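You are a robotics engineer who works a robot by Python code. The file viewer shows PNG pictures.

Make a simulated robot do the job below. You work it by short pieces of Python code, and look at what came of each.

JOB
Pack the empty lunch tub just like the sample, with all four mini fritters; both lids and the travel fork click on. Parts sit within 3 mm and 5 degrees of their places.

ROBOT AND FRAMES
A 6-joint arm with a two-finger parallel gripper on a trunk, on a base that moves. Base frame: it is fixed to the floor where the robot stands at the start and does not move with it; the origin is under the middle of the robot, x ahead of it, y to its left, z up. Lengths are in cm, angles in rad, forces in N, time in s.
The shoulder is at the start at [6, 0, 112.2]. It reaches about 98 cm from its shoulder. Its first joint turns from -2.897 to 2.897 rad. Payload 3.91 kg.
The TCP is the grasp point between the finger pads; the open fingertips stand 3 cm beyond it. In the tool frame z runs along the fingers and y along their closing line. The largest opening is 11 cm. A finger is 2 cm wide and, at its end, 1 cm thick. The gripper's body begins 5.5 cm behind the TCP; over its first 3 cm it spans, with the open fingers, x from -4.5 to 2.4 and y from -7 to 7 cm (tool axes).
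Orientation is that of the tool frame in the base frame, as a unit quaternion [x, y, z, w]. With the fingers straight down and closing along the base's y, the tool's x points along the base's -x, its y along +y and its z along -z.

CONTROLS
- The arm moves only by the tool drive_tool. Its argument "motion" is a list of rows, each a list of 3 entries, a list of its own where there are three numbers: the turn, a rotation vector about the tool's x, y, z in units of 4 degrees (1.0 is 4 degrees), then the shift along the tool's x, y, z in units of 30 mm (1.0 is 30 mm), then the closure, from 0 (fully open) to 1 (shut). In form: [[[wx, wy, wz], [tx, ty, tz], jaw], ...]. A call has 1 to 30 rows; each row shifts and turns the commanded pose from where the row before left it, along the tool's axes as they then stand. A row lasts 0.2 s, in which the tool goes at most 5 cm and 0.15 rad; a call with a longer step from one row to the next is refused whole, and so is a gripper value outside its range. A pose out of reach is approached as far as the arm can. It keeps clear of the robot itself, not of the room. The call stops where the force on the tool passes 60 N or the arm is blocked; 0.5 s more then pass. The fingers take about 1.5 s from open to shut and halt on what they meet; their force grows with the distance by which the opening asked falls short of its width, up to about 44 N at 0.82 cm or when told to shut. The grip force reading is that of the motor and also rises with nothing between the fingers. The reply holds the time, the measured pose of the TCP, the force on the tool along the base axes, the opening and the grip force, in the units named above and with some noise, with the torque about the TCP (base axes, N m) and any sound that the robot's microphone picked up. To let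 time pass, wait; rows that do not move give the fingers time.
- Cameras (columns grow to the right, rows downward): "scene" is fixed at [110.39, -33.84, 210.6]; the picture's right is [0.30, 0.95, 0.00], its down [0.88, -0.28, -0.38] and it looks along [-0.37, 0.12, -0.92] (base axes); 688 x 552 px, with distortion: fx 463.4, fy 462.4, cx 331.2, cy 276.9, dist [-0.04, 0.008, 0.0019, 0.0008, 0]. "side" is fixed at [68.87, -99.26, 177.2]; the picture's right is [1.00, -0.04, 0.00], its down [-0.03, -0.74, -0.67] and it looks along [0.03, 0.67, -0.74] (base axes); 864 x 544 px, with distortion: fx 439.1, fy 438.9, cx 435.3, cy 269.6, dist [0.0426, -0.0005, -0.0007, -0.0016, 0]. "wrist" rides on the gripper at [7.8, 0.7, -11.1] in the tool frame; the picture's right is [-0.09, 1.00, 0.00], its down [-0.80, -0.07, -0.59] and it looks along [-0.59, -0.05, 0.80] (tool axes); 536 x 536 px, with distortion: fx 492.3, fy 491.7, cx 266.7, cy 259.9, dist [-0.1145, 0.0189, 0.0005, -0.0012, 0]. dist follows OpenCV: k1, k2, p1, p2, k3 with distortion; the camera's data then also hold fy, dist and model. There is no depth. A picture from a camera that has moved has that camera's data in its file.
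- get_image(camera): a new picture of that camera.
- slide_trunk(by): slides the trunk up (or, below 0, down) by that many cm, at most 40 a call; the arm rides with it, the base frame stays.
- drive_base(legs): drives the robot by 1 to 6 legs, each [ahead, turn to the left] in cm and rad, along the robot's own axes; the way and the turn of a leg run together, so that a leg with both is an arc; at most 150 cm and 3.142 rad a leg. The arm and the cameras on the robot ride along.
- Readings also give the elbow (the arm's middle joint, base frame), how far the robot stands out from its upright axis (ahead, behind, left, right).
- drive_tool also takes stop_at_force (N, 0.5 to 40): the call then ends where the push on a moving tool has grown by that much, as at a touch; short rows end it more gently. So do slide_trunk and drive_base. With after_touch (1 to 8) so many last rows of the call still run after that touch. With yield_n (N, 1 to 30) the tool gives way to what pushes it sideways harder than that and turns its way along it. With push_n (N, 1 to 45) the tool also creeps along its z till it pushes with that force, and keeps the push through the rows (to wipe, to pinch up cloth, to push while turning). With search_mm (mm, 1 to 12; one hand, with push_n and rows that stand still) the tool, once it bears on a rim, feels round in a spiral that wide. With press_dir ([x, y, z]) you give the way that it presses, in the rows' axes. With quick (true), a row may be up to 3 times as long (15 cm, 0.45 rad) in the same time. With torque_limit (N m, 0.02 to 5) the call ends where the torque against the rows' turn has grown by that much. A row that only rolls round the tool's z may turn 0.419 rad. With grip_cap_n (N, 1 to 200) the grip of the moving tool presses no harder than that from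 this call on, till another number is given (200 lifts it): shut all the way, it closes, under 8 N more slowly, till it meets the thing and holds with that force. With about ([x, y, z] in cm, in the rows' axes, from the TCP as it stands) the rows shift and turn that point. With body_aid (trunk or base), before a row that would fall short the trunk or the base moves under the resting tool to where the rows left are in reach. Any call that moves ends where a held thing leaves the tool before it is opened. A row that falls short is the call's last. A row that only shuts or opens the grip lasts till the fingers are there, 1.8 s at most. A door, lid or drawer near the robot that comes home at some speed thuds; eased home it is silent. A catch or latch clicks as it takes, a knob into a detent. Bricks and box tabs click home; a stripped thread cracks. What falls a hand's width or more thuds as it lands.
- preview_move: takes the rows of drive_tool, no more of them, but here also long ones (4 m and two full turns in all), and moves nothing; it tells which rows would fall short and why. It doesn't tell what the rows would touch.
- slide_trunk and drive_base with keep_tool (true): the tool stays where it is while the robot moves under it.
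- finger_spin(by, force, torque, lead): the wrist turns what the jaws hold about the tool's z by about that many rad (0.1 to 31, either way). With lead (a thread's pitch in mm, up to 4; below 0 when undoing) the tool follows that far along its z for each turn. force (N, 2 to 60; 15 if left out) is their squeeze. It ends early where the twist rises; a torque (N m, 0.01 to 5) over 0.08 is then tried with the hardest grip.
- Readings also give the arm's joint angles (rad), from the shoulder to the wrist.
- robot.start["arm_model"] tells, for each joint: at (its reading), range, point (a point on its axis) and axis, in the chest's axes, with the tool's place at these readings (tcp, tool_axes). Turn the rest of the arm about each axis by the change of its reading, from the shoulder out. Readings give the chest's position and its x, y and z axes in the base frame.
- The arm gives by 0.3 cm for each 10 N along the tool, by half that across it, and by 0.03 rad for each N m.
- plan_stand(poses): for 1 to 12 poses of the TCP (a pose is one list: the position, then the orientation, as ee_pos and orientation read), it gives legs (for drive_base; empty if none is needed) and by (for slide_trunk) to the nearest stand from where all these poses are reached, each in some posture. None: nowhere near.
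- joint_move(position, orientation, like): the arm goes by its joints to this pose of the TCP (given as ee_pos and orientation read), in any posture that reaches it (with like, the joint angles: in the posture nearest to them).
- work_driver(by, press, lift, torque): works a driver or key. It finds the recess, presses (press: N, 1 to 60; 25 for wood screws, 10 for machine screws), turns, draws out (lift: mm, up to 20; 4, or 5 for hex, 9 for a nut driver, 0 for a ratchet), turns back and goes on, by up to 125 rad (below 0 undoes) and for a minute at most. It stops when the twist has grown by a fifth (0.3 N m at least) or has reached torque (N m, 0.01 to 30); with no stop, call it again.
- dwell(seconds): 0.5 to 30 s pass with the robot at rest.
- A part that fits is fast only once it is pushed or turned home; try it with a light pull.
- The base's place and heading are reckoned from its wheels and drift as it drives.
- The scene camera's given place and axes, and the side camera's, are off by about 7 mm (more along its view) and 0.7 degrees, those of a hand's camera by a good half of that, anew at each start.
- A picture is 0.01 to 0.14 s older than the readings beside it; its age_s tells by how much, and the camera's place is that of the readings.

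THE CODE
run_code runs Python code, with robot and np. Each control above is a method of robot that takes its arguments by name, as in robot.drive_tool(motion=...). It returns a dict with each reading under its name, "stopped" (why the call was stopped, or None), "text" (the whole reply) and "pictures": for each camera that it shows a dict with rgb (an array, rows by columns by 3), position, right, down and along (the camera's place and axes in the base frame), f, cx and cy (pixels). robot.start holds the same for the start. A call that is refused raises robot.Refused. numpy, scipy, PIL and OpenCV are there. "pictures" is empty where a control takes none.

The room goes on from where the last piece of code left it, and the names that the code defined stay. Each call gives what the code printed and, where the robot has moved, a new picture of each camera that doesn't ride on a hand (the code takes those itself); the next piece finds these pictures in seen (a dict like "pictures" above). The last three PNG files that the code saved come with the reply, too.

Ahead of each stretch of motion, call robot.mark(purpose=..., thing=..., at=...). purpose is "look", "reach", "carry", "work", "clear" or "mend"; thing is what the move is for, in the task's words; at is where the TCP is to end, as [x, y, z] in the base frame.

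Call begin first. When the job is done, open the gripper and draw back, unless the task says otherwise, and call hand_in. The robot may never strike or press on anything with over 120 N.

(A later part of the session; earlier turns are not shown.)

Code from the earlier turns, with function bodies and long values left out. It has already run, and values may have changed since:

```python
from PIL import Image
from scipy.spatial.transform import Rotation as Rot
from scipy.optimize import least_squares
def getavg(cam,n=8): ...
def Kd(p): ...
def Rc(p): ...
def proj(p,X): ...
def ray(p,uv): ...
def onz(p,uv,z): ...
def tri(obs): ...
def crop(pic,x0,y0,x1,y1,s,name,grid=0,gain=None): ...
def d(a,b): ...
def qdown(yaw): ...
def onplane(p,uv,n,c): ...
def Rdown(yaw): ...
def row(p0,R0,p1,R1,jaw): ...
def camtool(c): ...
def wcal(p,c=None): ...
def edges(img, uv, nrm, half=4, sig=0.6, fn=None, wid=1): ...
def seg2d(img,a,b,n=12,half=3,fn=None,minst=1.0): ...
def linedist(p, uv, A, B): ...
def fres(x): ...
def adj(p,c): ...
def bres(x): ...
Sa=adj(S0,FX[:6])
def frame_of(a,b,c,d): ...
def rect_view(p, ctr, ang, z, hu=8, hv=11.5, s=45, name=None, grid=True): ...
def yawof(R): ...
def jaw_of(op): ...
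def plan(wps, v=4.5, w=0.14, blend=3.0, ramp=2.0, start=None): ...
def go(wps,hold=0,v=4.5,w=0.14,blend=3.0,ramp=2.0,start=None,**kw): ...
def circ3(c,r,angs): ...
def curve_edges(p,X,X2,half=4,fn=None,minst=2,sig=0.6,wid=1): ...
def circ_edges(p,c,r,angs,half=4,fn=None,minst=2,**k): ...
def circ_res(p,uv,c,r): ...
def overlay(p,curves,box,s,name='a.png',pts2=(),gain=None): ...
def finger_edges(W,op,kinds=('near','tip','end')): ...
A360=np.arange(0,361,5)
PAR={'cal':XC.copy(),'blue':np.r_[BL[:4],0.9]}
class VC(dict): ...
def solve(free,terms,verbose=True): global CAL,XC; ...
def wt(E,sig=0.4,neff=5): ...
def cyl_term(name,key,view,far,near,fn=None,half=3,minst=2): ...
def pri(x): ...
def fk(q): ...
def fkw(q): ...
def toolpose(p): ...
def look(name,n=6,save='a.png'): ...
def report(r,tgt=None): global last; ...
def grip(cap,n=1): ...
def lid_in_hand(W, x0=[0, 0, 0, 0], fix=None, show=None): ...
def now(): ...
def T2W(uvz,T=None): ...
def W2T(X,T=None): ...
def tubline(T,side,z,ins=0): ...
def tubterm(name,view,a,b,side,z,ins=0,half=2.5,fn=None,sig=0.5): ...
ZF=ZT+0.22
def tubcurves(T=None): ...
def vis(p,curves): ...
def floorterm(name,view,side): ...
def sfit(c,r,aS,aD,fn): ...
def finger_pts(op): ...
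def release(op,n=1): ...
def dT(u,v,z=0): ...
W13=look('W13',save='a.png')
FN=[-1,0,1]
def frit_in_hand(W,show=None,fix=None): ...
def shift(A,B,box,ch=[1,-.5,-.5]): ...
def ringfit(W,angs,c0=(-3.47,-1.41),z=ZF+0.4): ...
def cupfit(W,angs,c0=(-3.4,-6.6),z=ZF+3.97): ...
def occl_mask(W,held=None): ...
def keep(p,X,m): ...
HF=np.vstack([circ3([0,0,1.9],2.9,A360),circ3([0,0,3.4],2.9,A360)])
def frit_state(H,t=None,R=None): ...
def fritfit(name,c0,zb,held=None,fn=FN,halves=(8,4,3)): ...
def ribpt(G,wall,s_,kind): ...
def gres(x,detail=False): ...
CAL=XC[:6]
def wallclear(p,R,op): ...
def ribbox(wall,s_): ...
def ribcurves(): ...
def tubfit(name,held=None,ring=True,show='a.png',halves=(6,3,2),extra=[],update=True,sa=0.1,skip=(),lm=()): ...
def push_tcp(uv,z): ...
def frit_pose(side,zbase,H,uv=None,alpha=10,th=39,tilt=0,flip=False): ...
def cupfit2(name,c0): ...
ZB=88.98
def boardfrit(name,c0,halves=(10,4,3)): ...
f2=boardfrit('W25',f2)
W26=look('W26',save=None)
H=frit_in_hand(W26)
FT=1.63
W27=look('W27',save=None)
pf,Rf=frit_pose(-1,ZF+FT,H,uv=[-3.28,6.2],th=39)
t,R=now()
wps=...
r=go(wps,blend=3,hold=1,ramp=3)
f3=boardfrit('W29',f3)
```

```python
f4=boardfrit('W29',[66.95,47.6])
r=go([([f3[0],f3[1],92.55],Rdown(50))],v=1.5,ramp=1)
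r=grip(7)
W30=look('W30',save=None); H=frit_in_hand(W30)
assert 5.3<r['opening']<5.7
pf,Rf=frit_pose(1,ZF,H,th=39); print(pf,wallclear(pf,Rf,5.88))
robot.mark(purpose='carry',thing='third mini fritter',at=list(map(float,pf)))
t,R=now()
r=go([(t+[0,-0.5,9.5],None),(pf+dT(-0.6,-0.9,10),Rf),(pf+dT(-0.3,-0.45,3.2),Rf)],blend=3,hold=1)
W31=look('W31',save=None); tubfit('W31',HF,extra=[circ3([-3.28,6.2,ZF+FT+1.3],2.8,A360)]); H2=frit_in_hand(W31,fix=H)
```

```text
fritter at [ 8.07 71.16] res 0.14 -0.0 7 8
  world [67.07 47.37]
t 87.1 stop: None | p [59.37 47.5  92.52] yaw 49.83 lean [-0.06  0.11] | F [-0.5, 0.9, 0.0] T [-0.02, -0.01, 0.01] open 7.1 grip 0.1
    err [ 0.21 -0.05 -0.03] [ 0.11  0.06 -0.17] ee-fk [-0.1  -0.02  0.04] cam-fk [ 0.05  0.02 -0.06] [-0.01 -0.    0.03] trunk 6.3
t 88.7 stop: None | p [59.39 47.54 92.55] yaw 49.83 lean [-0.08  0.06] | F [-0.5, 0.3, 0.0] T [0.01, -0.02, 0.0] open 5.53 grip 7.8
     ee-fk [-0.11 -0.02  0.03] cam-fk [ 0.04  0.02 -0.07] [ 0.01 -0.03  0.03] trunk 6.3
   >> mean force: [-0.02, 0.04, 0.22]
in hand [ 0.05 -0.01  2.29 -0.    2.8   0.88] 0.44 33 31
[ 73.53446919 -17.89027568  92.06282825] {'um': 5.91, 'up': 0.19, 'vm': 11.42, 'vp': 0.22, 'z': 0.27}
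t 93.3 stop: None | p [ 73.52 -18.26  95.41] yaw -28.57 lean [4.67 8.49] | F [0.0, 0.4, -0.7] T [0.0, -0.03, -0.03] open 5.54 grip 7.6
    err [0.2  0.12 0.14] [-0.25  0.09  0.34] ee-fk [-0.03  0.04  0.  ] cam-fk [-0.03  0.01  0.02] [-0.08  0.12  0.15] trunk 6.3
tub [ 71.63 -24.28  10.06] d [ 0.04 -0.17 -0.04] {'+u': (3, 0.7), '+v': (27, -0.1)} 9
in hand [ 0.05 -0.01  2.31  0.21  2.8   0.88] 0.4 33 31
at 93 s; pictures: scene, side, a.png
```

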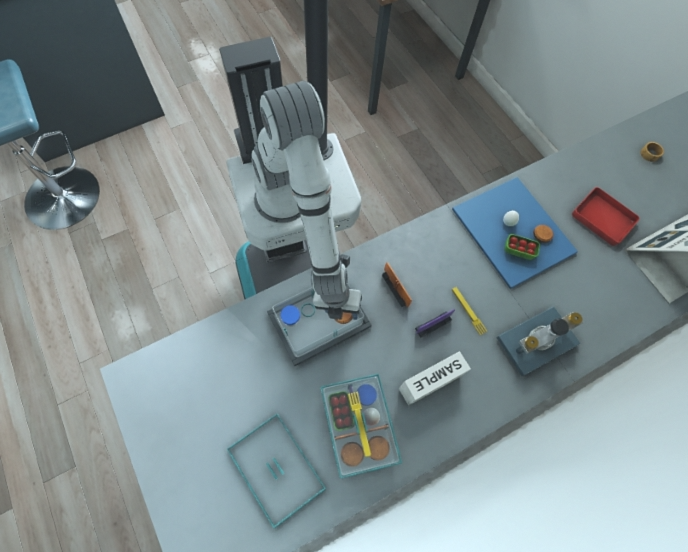

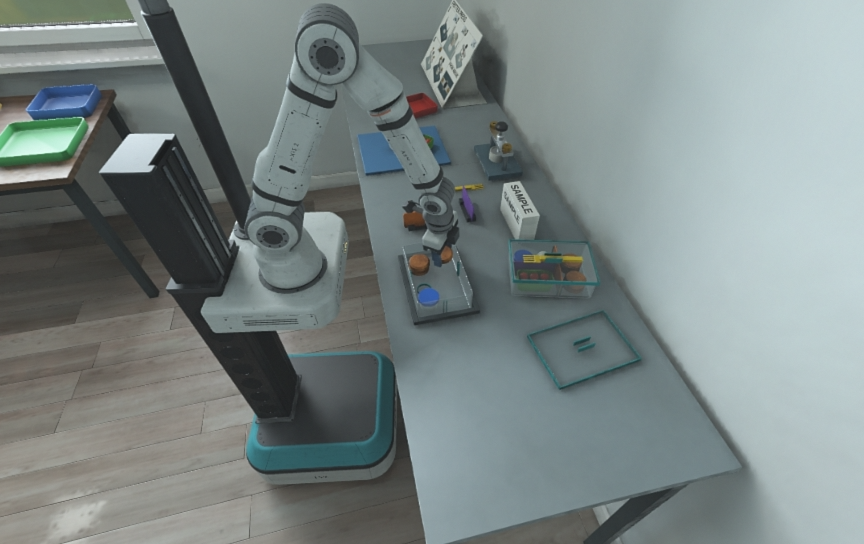

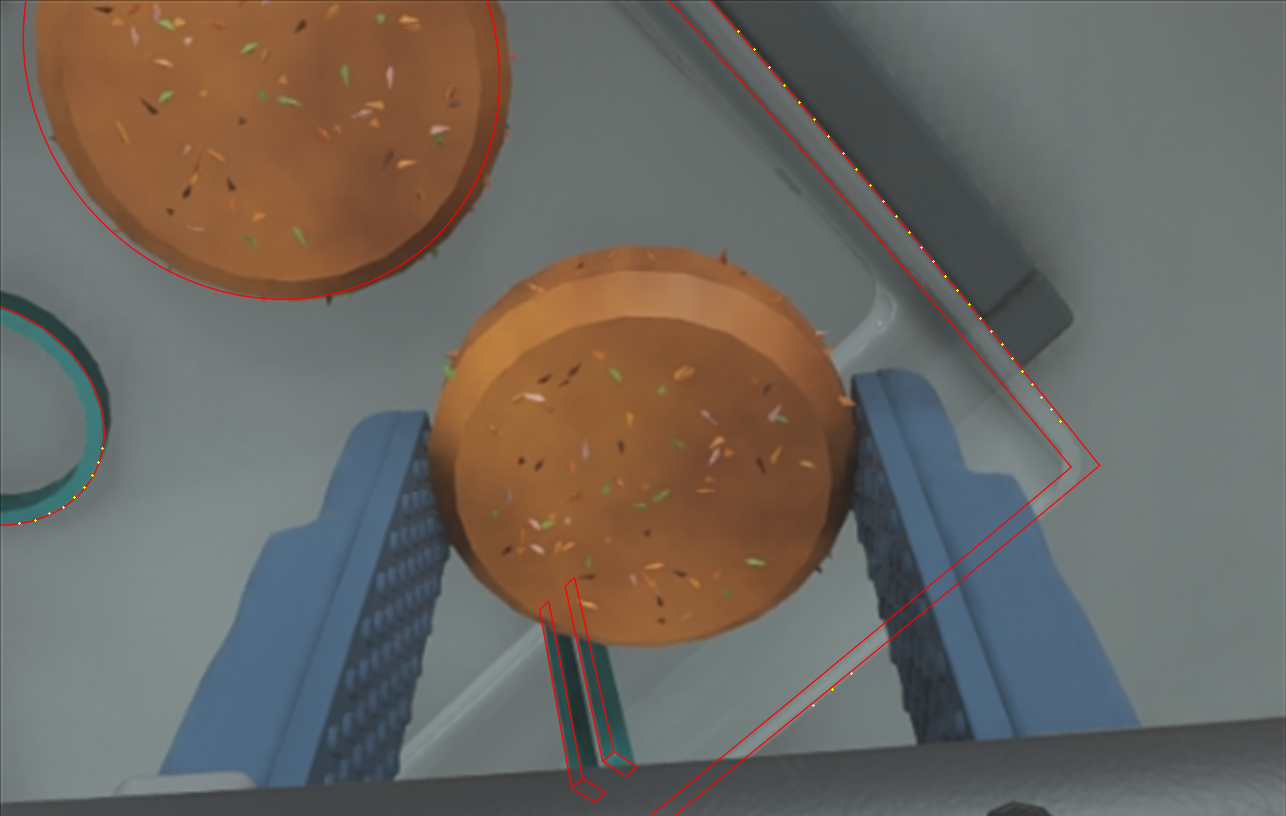

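```python
FT=1.68
F2=fritfit('W31',[-3.2,6.3],ZF+FT,HF)
pf,Rf=frit_pose(1,ZF,H,th=39,uv=[3.26,6.19])
r=go([(pf+dT(-0.08,-0.08,0.6),Rf),(pf+[-0.02,0,0.0],Rf)],v=0.5,ramp=0.5,blend=0,stop_at_force=2.5)
t,R=now(); print(frit_state(H),wallclear(t,R,5.88),t-pf)
if abs(t[2]-pf[2])<0.25 and np.linalg.norm((t-pf)[:2])<0.16: r=release(5.92)
W32=look('W32',save=None); tubfit('W32',HF,extra=[circ3([3.28,6.2,ZF+1.25],2.8,A360),circ3([3.28,6.2,ZF+.38],2.8,A360)])
F3=fritfit('W32',[3.28,6.2],ZF)
```

```text
fritter at [-3.17  6.29] res 0.46 0.14 34 2
t 95.8 stop: stopped in row 8: the force on the tool changed by as much as was asked; the commanded pose now lies on the row's line, as far along as the tool got | p [ 73.53 -17.96  92.07] yaw -28.89 lean [4.75 8.93] | F [0.8, -0.4, 0.0] T [-0.03, 0.01, -0.05] open 5.54 grip 8.2
    err [-0.01  0.11  0.01] [0.22 0.06 0.05] ee-fk [ 0.1  -0.09  0.09] cam-fk [ 0.02 -0.01  0.01] [ 0.09 -0.04 -0.02] trunk 6.3
   >> stopped in row 8: the force on the tool changed by as much as was asked; the commanded pose now lies on the row's line, as far along as the tool got
[ 3.21891775  6.28749377 89.38385972] {'um': 5.88, 'up': 0.23, 'vm': 11.52, 'vp': 0.1, 'z': 0.27} [-0.03494541  0.11341156  0.00808102]
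t 96.2 stop: None | p [ 73.53 -17.96  92.07] yaw -28.89 lean [4.75 8.93] | F [-0.1, 0.7, 0.1] T [-0.02, 0.01, 0.0] open 5.89 grip 0.1
     ee-fk [ 0.11 -0.09  0.07] cam-fk [ 0.03  0.   -0.02] [ 0.08 -0.02 -0.02] trunk 6.3
   >> mean force: [-0.15, 0.16, 0.08]
tub [ 71.62 -24.21  10.03] d [-0.01  0.06 -0.02] {'+v': (31, -0.1)} 0
fritter at [3.23 6.24] res 0.3 -0.12 30 22
at 96 s; pictures: scene, side, a.png
```

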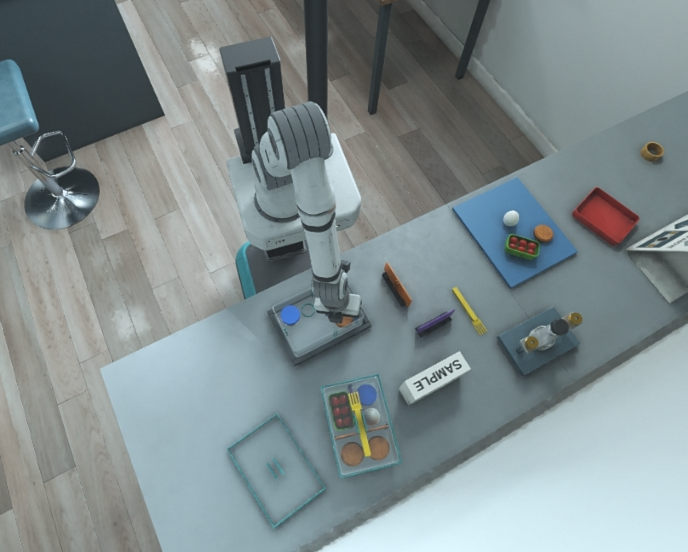

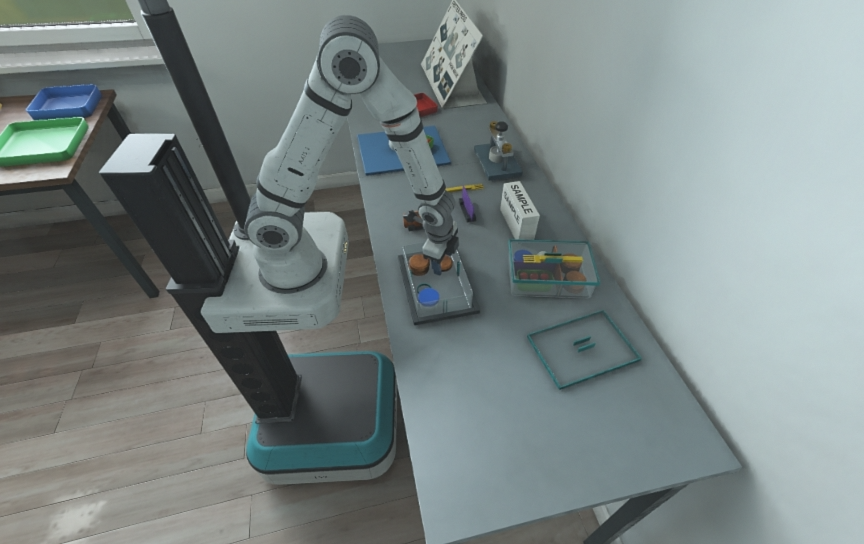

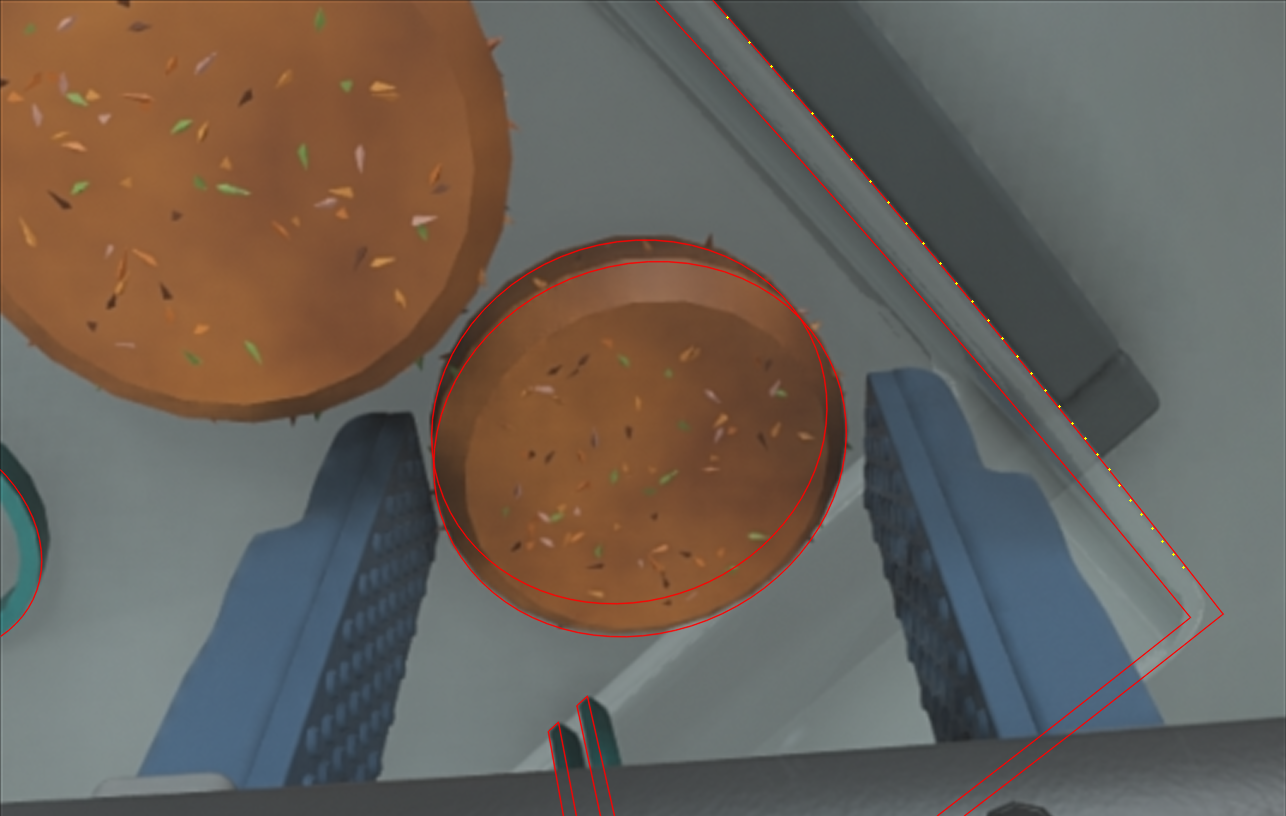

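```python
Rg=Rdown(-24)*Rot.from_euler('x',-6.5,degrees=True)
def f4pose(f4): return np.array([f4[0],f4[1],ZB+0.82+0.12])-Rg.apply([0,0,2.74])
pg=f4pose(f4); print(pg,(pg+Rg.apply([[0,-4.5,3],[0,-2.75,3],[0,2.75,3]]))[:,2]-ZB)
t,R=now()
robot.mark(purpose='reach',thing='fourth mini fritter',at=list(map(float,pg)))
zt_=Rg.apply([0,0,1])
wps=[(t+dT(-0.08,-0.12,1.5),None,5.9),(t+dT(-0.3,-0.5,10),None,5.9),(pg-zt_*9.5+[0,-2,0],Rg,7.0),(pg-zt_*4.2,Rg,7.0)]
print(robot.preview_move(motion=plan(wps+[(pg,Rg)],v=6)[0])['text'])
r=go(wps,blend=3,hold=1,ramp=3)
W33=look('W33'); f4=boardfrit('W33',f4)
```

```text
[66.94133408 47.08263724 92.64238688] [0.17225686 0.37036248 0.99298016]
every row is in reach
t 100.8 stop: None | p [66.77 46.5  96.62] yaw -24.07 lean [2.81 5.73] | F [0.1, -0.8, -0.1] T [0.05, -0.03, -0.01] open 6.83 grip 0.0
    err [ 0.02 -0.15 -0.2 ] [-0.19 -0.16 -0.07] ee-fk [ 0.14 -0.05  0.08] cam-fk [-0.17  0.08  0.01] [-0.02  0.08 -0.01] trunk 6.3
fritter at [ 7.99 71.21] res 0.21 0.01 37 23
  world [67.08 47.3 ]
at 101 s; pictures: scene, side, a.png
```

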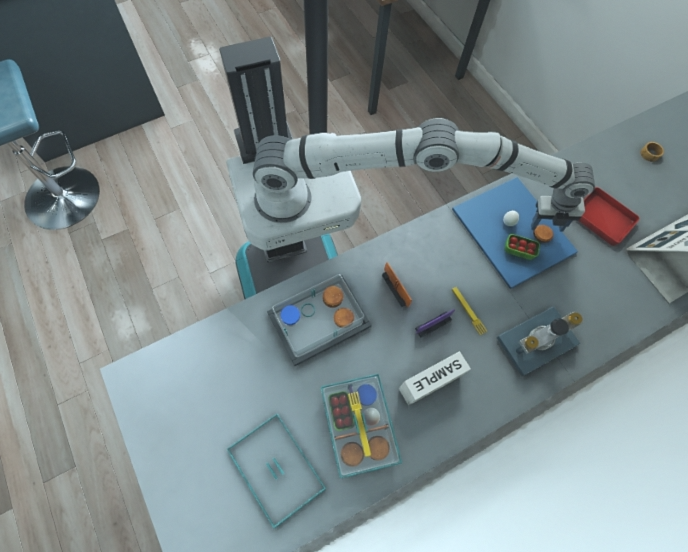

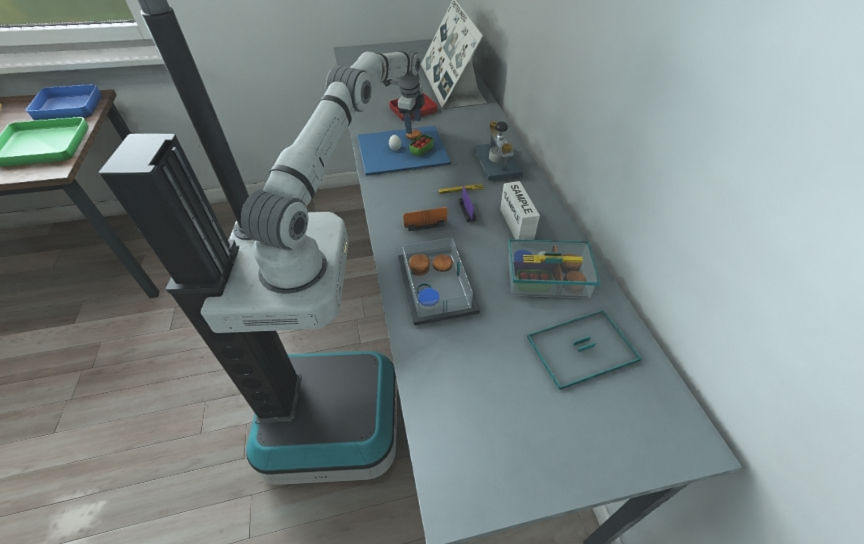

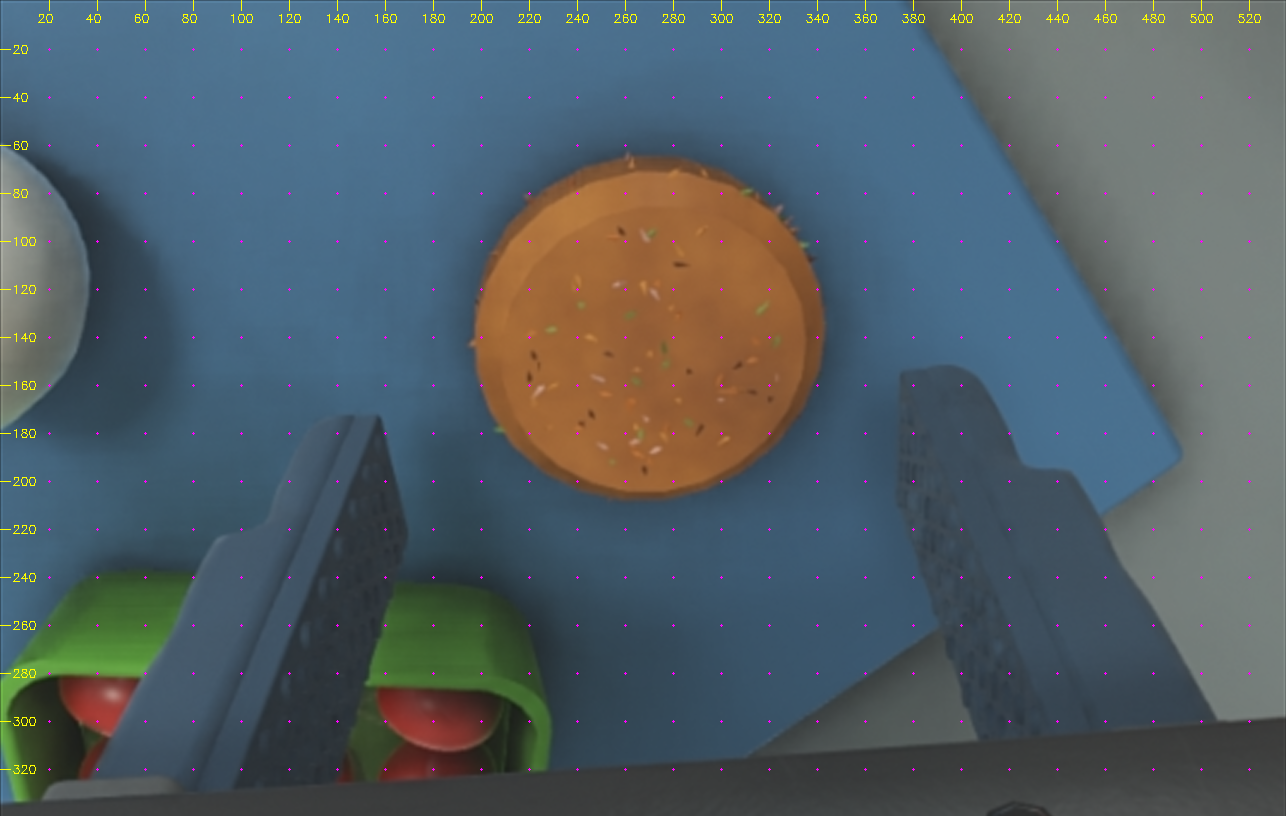

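```python
pg=f4pose(f4)+[0,0,0.05]
r=go([(pg,Rg)],v=1.3,ramp=1.5)
r=grip(7)
W34=look('W34',save=None); H=frit_in_hand(W34,'a.png')
```

```text
t 102.3 stop: None | p [67.01 47.05 92.75] yaw -24.06 lean [2.83 5.78] | F [0.6, 0.1, -0.1] T [0.04, -0.01, 0.02] open 6.83 grip 0.0
    err [0.05 0.03 0.06] [-0.14 -0.18 -0.06] ee-fk [ 0.1   0.02 -0.06] cam-fk [-0.02  0.07  0.01] [ 0.04  0.15 -0.  ] trunk 6.3
t 103.6 stop: None | p [67.   47.1  92.85] yaw -24.03 lean [2.34 5.93] | F [-0.1, 0.2, 0.8] T [0.0, -0.01, 0.0] open 5.49 grip 9.3
     ee-fk [ 0.12  0.01 -0.12] cam-fk [ 0.03  0.05 -0.02] [ 0.06  0.13 -0.16] trunk 6.3
   >> mean force: [-0.02, 0.07, 0.29]
in hand [-0.03 -0.09  2.59 -0.    2.8   0.94] 1.09 33 31
at 104 s; pictures: scene, side, a.png
```

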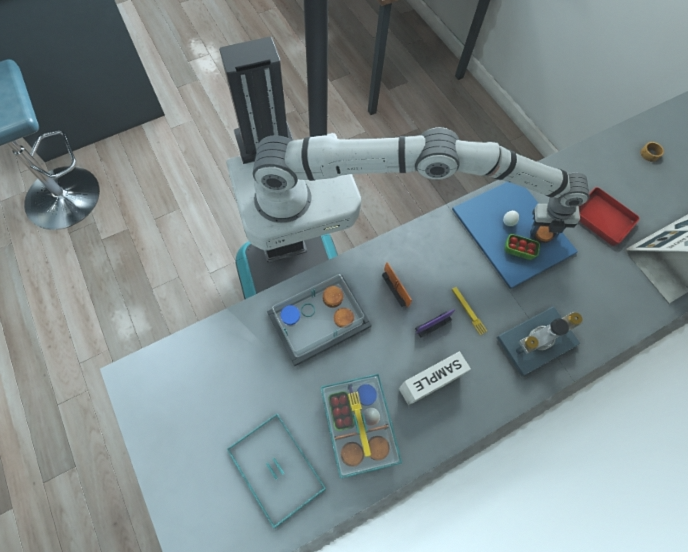

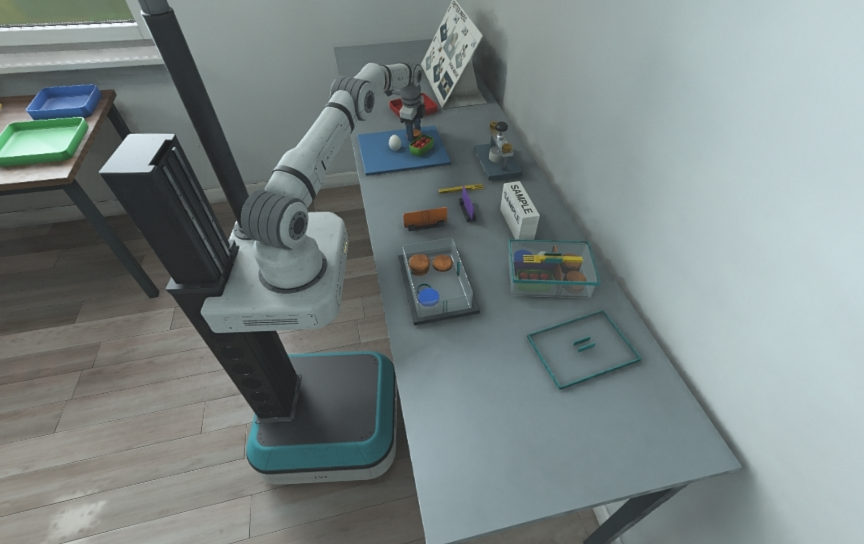

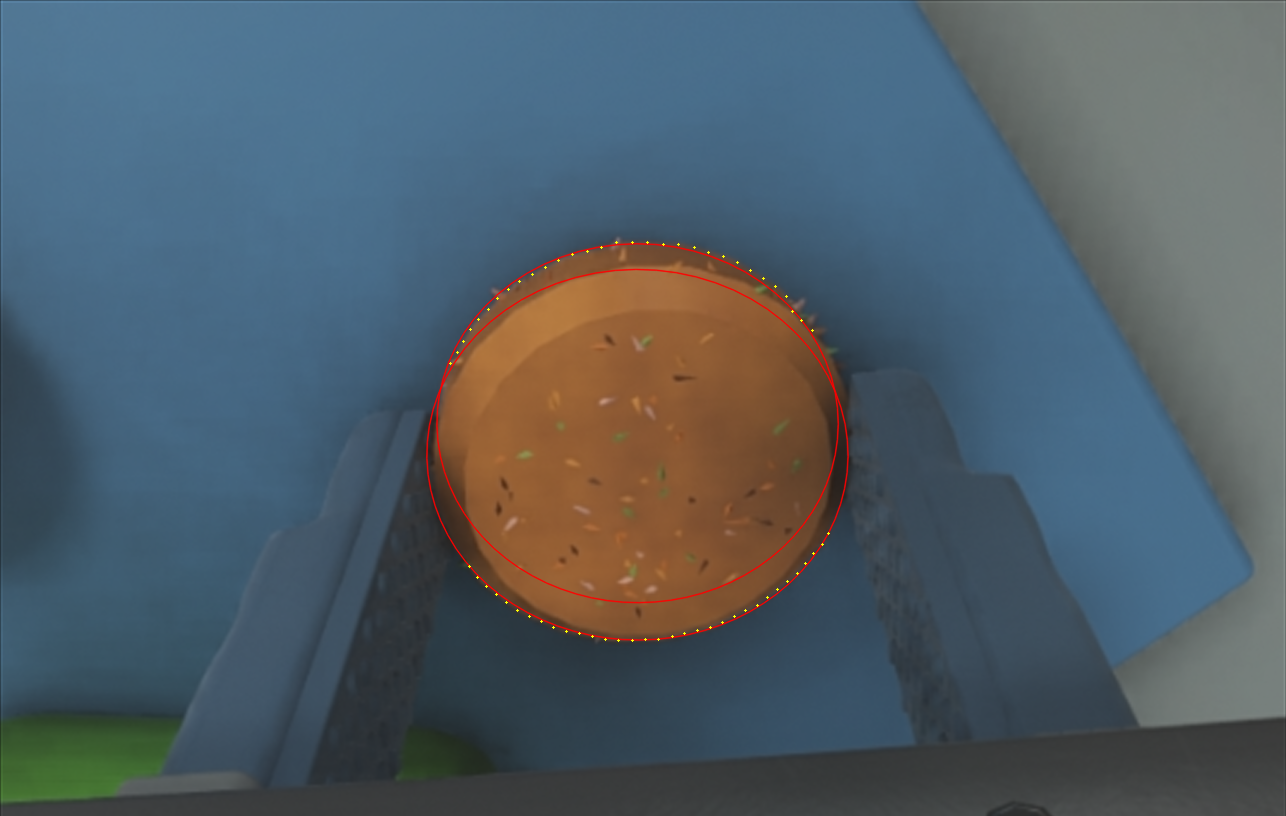

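```python
def frit6(W,show=None,x0=[0,0,2.9,0,0]):
    q=camtool(CAL); q['rgb']=W['rgb']; x=np.array(x0,float)
    RR=lambda x:Rot.from_rotvec(np.radians([x[3],x[4],0]))
    def cv(x,angs,dz):
        a=np.radians(np.array(angs,float)); return x[:3]+RR(x).apply(np.c_[2.8*np.cos(a),2.8*np.sin(a),0*a+dz])
    def res(x,E,dz):
        n=RR(x).apply([0,0,1]); c=x[:3]+n*dz
        return (np.linalg.norm(onplane(q,E,n,n@c)-c,axis=1)-2.8)*30
    af=np.arange(108,253,3.);an=np.arange(-66,67,3.)
    for it in range(3):
        Ef=curve_edges(q,cv(x,af,-.44),cv(x,af-1,-.44),7-2*it,fn=FN,minst=1); En=curve_edges(q,cv(x,an,.44),cv(x,an-1,.44),7-2*it,fn=FN,minst=1)
        s=least_squares(lambda x:np.r_[res(x,Ef,-.44),res(x,En,.44)],x,loss='soft_l1'); x=s.x
    if show: overlay(q,[cv(x,A360,-.44),cv(x,A360,.44)],(0,0,536,340),2.4,show,[Ef,En])
    print('in hand',x.round(2),round(np.std(s.fun),2),len(Ef),len(En)); return x
frit6(W30); h0=frit6(W34)
robot.mark(purpose='carry',thing='fourth mini fritter',at=[73.5,-18.0,93.8])
t,R=now()
r=go([(t+[0,-0.1,1.3],None)],v=0.7,ramp=1,hold=1)
W35=look('W35',save=None); h1=frit6(W35,'a.png')
```

```text
in hand [ 0.04 -0.01  2.76  0.15 -0.34] 0.44 49 45
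in hand [-0.   -0.02  3.01  6.05 -0.11] 0.43 49 45
t 104.6 stop: None | p [67.01 46.93 94.  ] yaw -24.08 lean [2.35 5.93] | F [-0.7, -0.2, 0.1] T [0.0, -0.02, 0.03] open 5.49 grip 9.7
    err [ 0.01 -0.07 -0.16] [ 0.    0.   -0.06] ee-fk [ 0.07 -0.07 -0.06] cam-fk [-0.07  0.02 -0.15] [ 0.06  0.23 -0.08] trunk 6.3
in hand [-0.01 -0.02  3.01  6.14 -0.33] 0.38 49 45
at 105 s; pictures: scene, side, a.png
```

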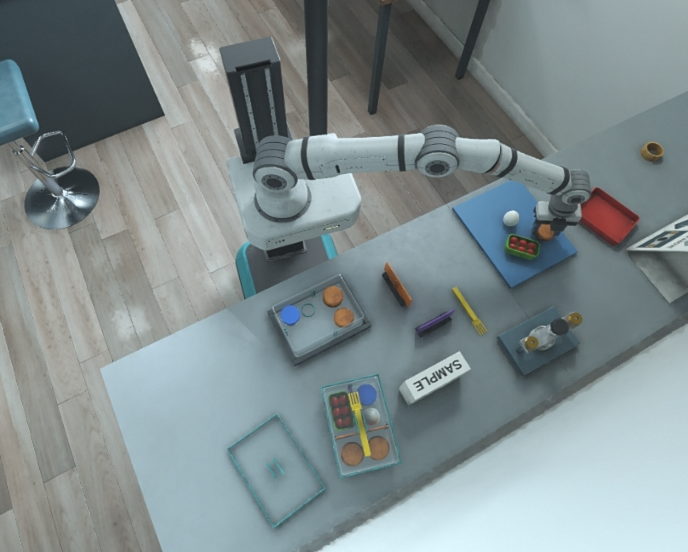

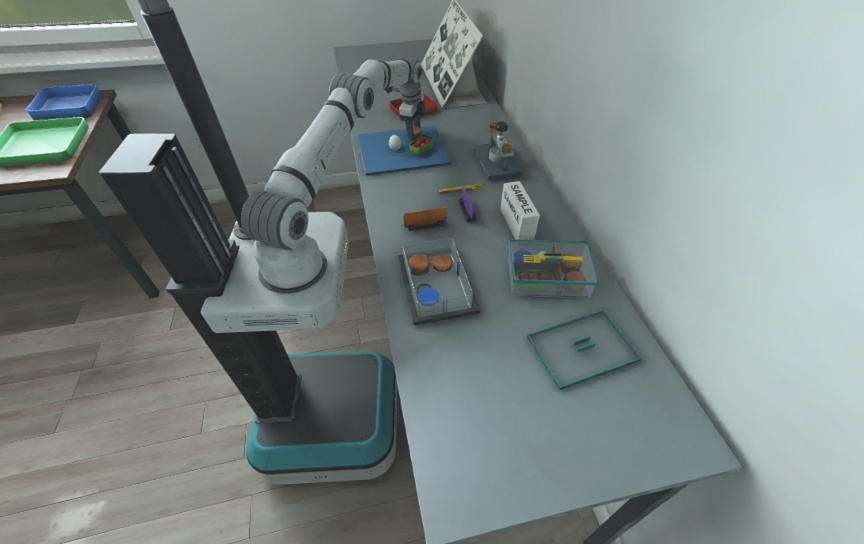

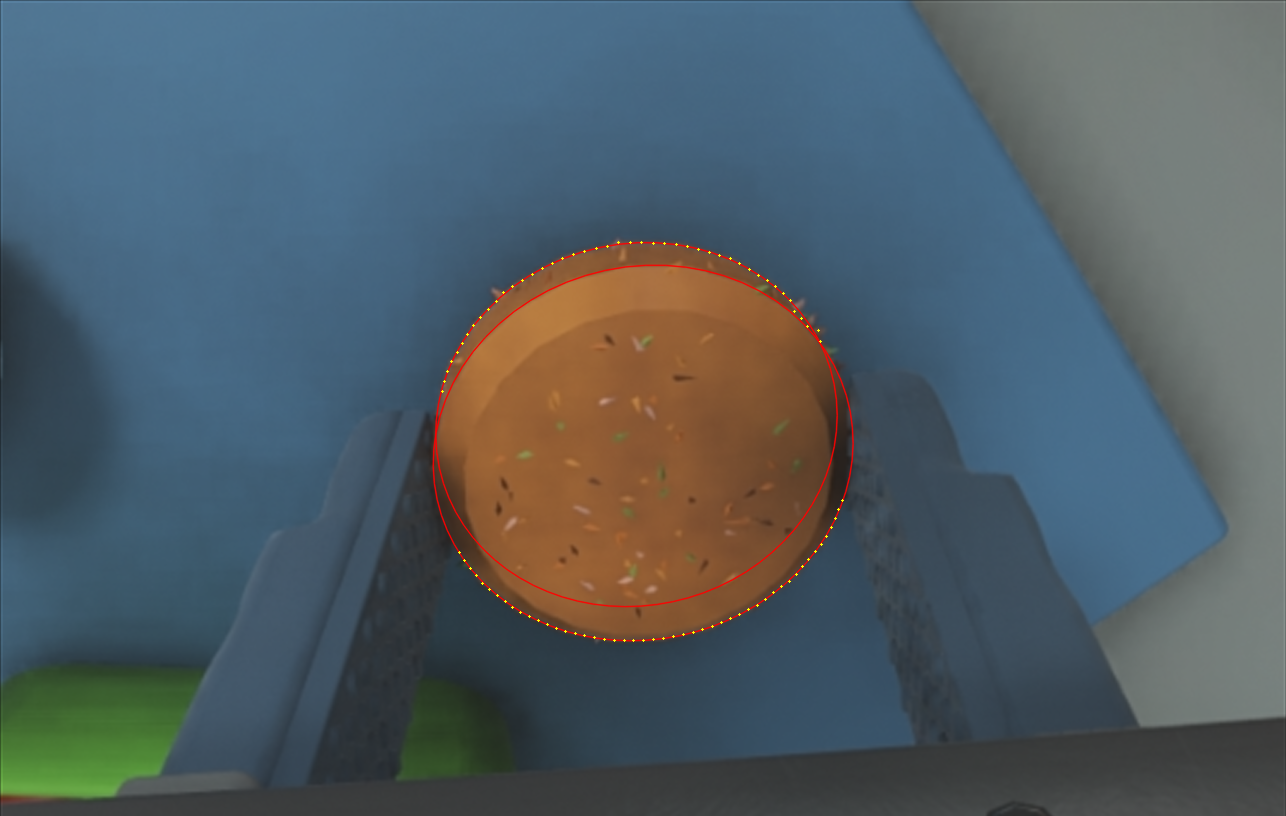

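```python
def f4place(h):
    R=Rdown(PAR['tub'][2]-39)*Rot.from_euler('x',-10,degrees=True); al=np.radians(abs(10-h[3]))
    return T2W([3.25,6.16,ZF+FT+0.84*np.cos(al)+2.4*np.sin(al)])-R.apply(h[:3]),R
pf,Rf=f4place(h1); print(pf,wallclear(pf,Rf,5.88))
t,R=now()
r=go([(t+[-0.4,-1.2,8.3],None),(pf+dT(-0.6,-0.9,8.5),Rf),(pf+dT(-0.25,-0.4,2.6),Rf)],v=4,blend=3,hold=1,ramp=3)
W36=look('W36',save=None); tubfit('W36',HF,extra=[circ3([3.28,6.2,ZF+.38],2.8,A360)]); h2=frit6(W36,x0=h1)
```

```text
[ 73.49532948 -18.01946553  93.80183272] {'um': 6.02, 'up': 0.27, 'vm': 11.64, 'vp': 0.23, 'z': 2.01}
t 109.6 stop: None | p [ 73.46 -18.3   96.41] yaw -28.76 lean [4.87 8.71] | F [0.1, -0.2, -0.3] T [0.01, 0.01, -0.02] open 5.49 grip 9.4
    err [0.14 0.16 0.01] [-0.01 -0.09  0.21] ee-fk [ 0.09 -0.04 -0.05] cam-fk [-0.12 -0.    0.01] [ 0.03  0.09 -0.05] trunk 6.3
tub [ 71.72 -24.25  10.02] d [ 0.1  -0.03 -0.01] {'+u': (6, 0.4), '+v': (27, -0.1)} 10
in hand [-0.01 -0.01  3.03  6.68 -0.17] 0.43 49 45
at 110 s; pictures: scene, side, a.png
```

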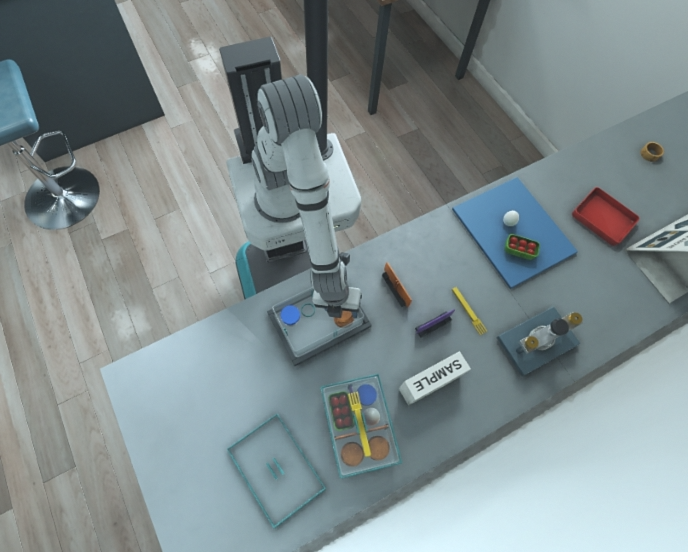

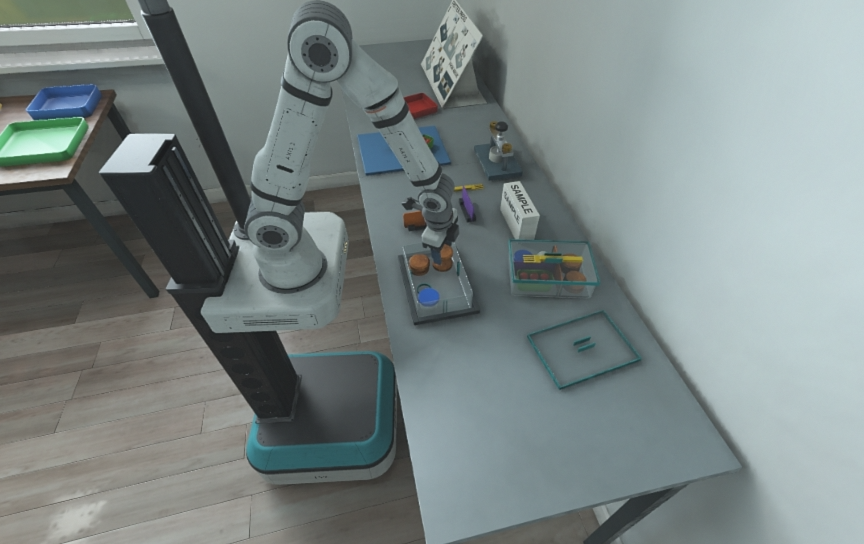

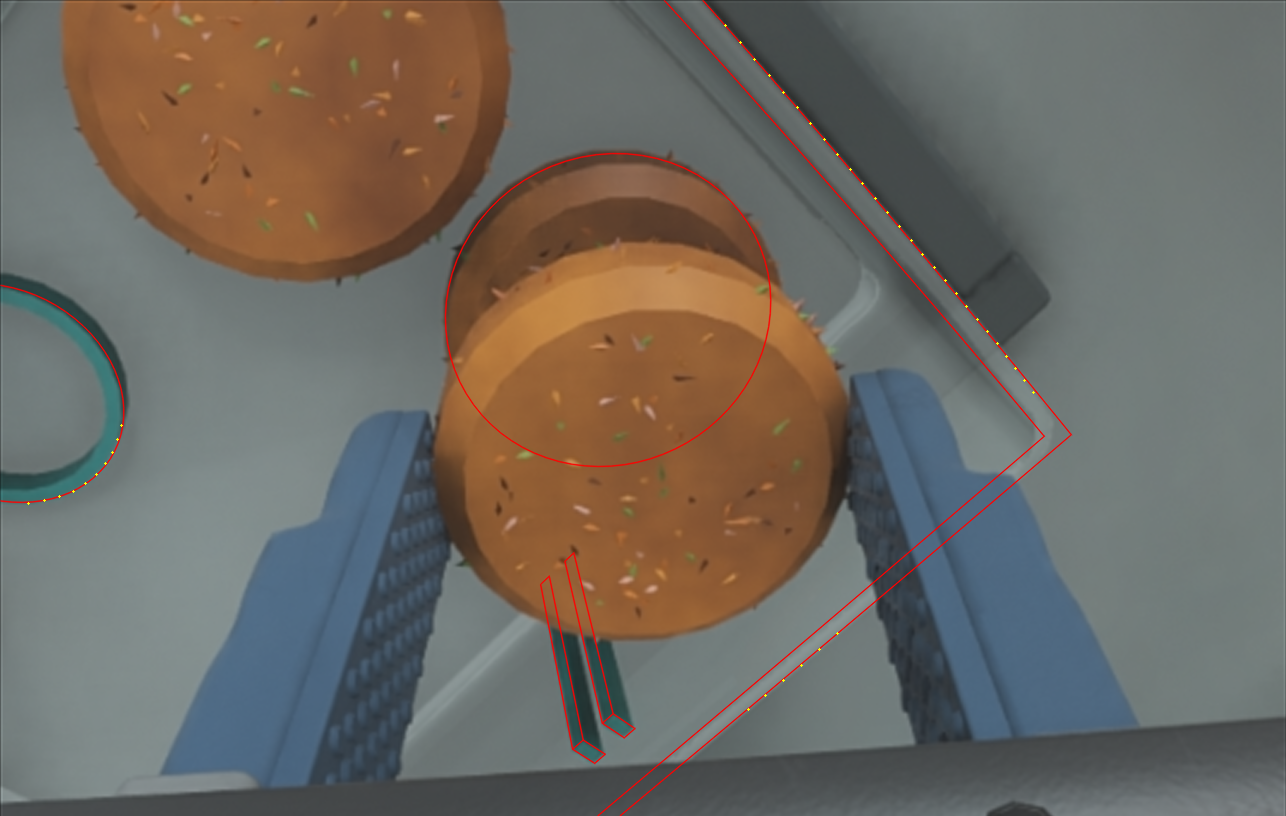

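```python
pf,Rf=f4place(h2)
r=go([(pf+dT(-0.06,-0.08,0.6),Rf),(pf+[-0.02,-0.03,-0.05],Rf)],v=0.45,ramp=0.5,blend=0,stop_at_force=2.5)
t,R=now(); print(W2T(t+R.apply(h2[:3])),wallclear(t,R,5.88),t-pf)
if abs(t[2]-pf[2])<0.25 and np.linalg.norm((t-pf)[:2])<0.16: r=release(5.9)
W37=look('W37',save=None); tubfit('W37',HF,extra=[circ3([3.28,6.2,ZF+FT+1.28],2.8,A360),circ3([3.28,6.2,ZF+.38],2.8,A360)])
F4=fritfit('W37',[3.28,6.2],ZF+FT)
def basket_view(p,z,c=(69.6,38.7),ang=58): return rect_view(p,c,np.radians(ang),z,hu=5,hv=7,s=45)
Image.fromarray(np.hstack([basket_view(wcal(W13),92.2),basket_view(wcal(W33),92.2),basket_view(Sa,92.2,(69.75,39.1))])).save('b.png')
Image.fromarray(np.hstack([basket_view(wcal(W13),89.0),basket_view(wcal(W33),89.0),basket_view(wcal(W35),89.0)])).save('c.png')
```

```text
t 111.4 stop: None | p [ 73.59 -18.25  93.79] yaw -28.89 lean [4.8  8.72] | F [-0.3, -0.6, -0.2] T [0.01, -0.01, -0.02] open 5.49 grip 9.4
    err [ 0.01 -0.16  0.04] [0.01 0.01 0.09] ee-fk [ 0.04 -0.06  0.09] cam-fk [-0.07  0.06  0.03] [0.01 0.03 0.07] trunk 6.3
[ 3.20721231  5.97573556 90.80266323] {'um': 5.98, 'up': 0.32, 'vm': 11.45, 'vp': 0.42, 'z': 2.0} [-0.00891757 -0.18985797 -0.00506264]
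tub [ 71.63 -24.3   10.  ] d [-0.09 -0.05 -0.02] {'+v': (29, -0.1)} 7
fritter at [3.48 6.02] res 1.05 0.12 26 21
at 111 s; pictures: scene, side, a.png, b.png, c.png
```

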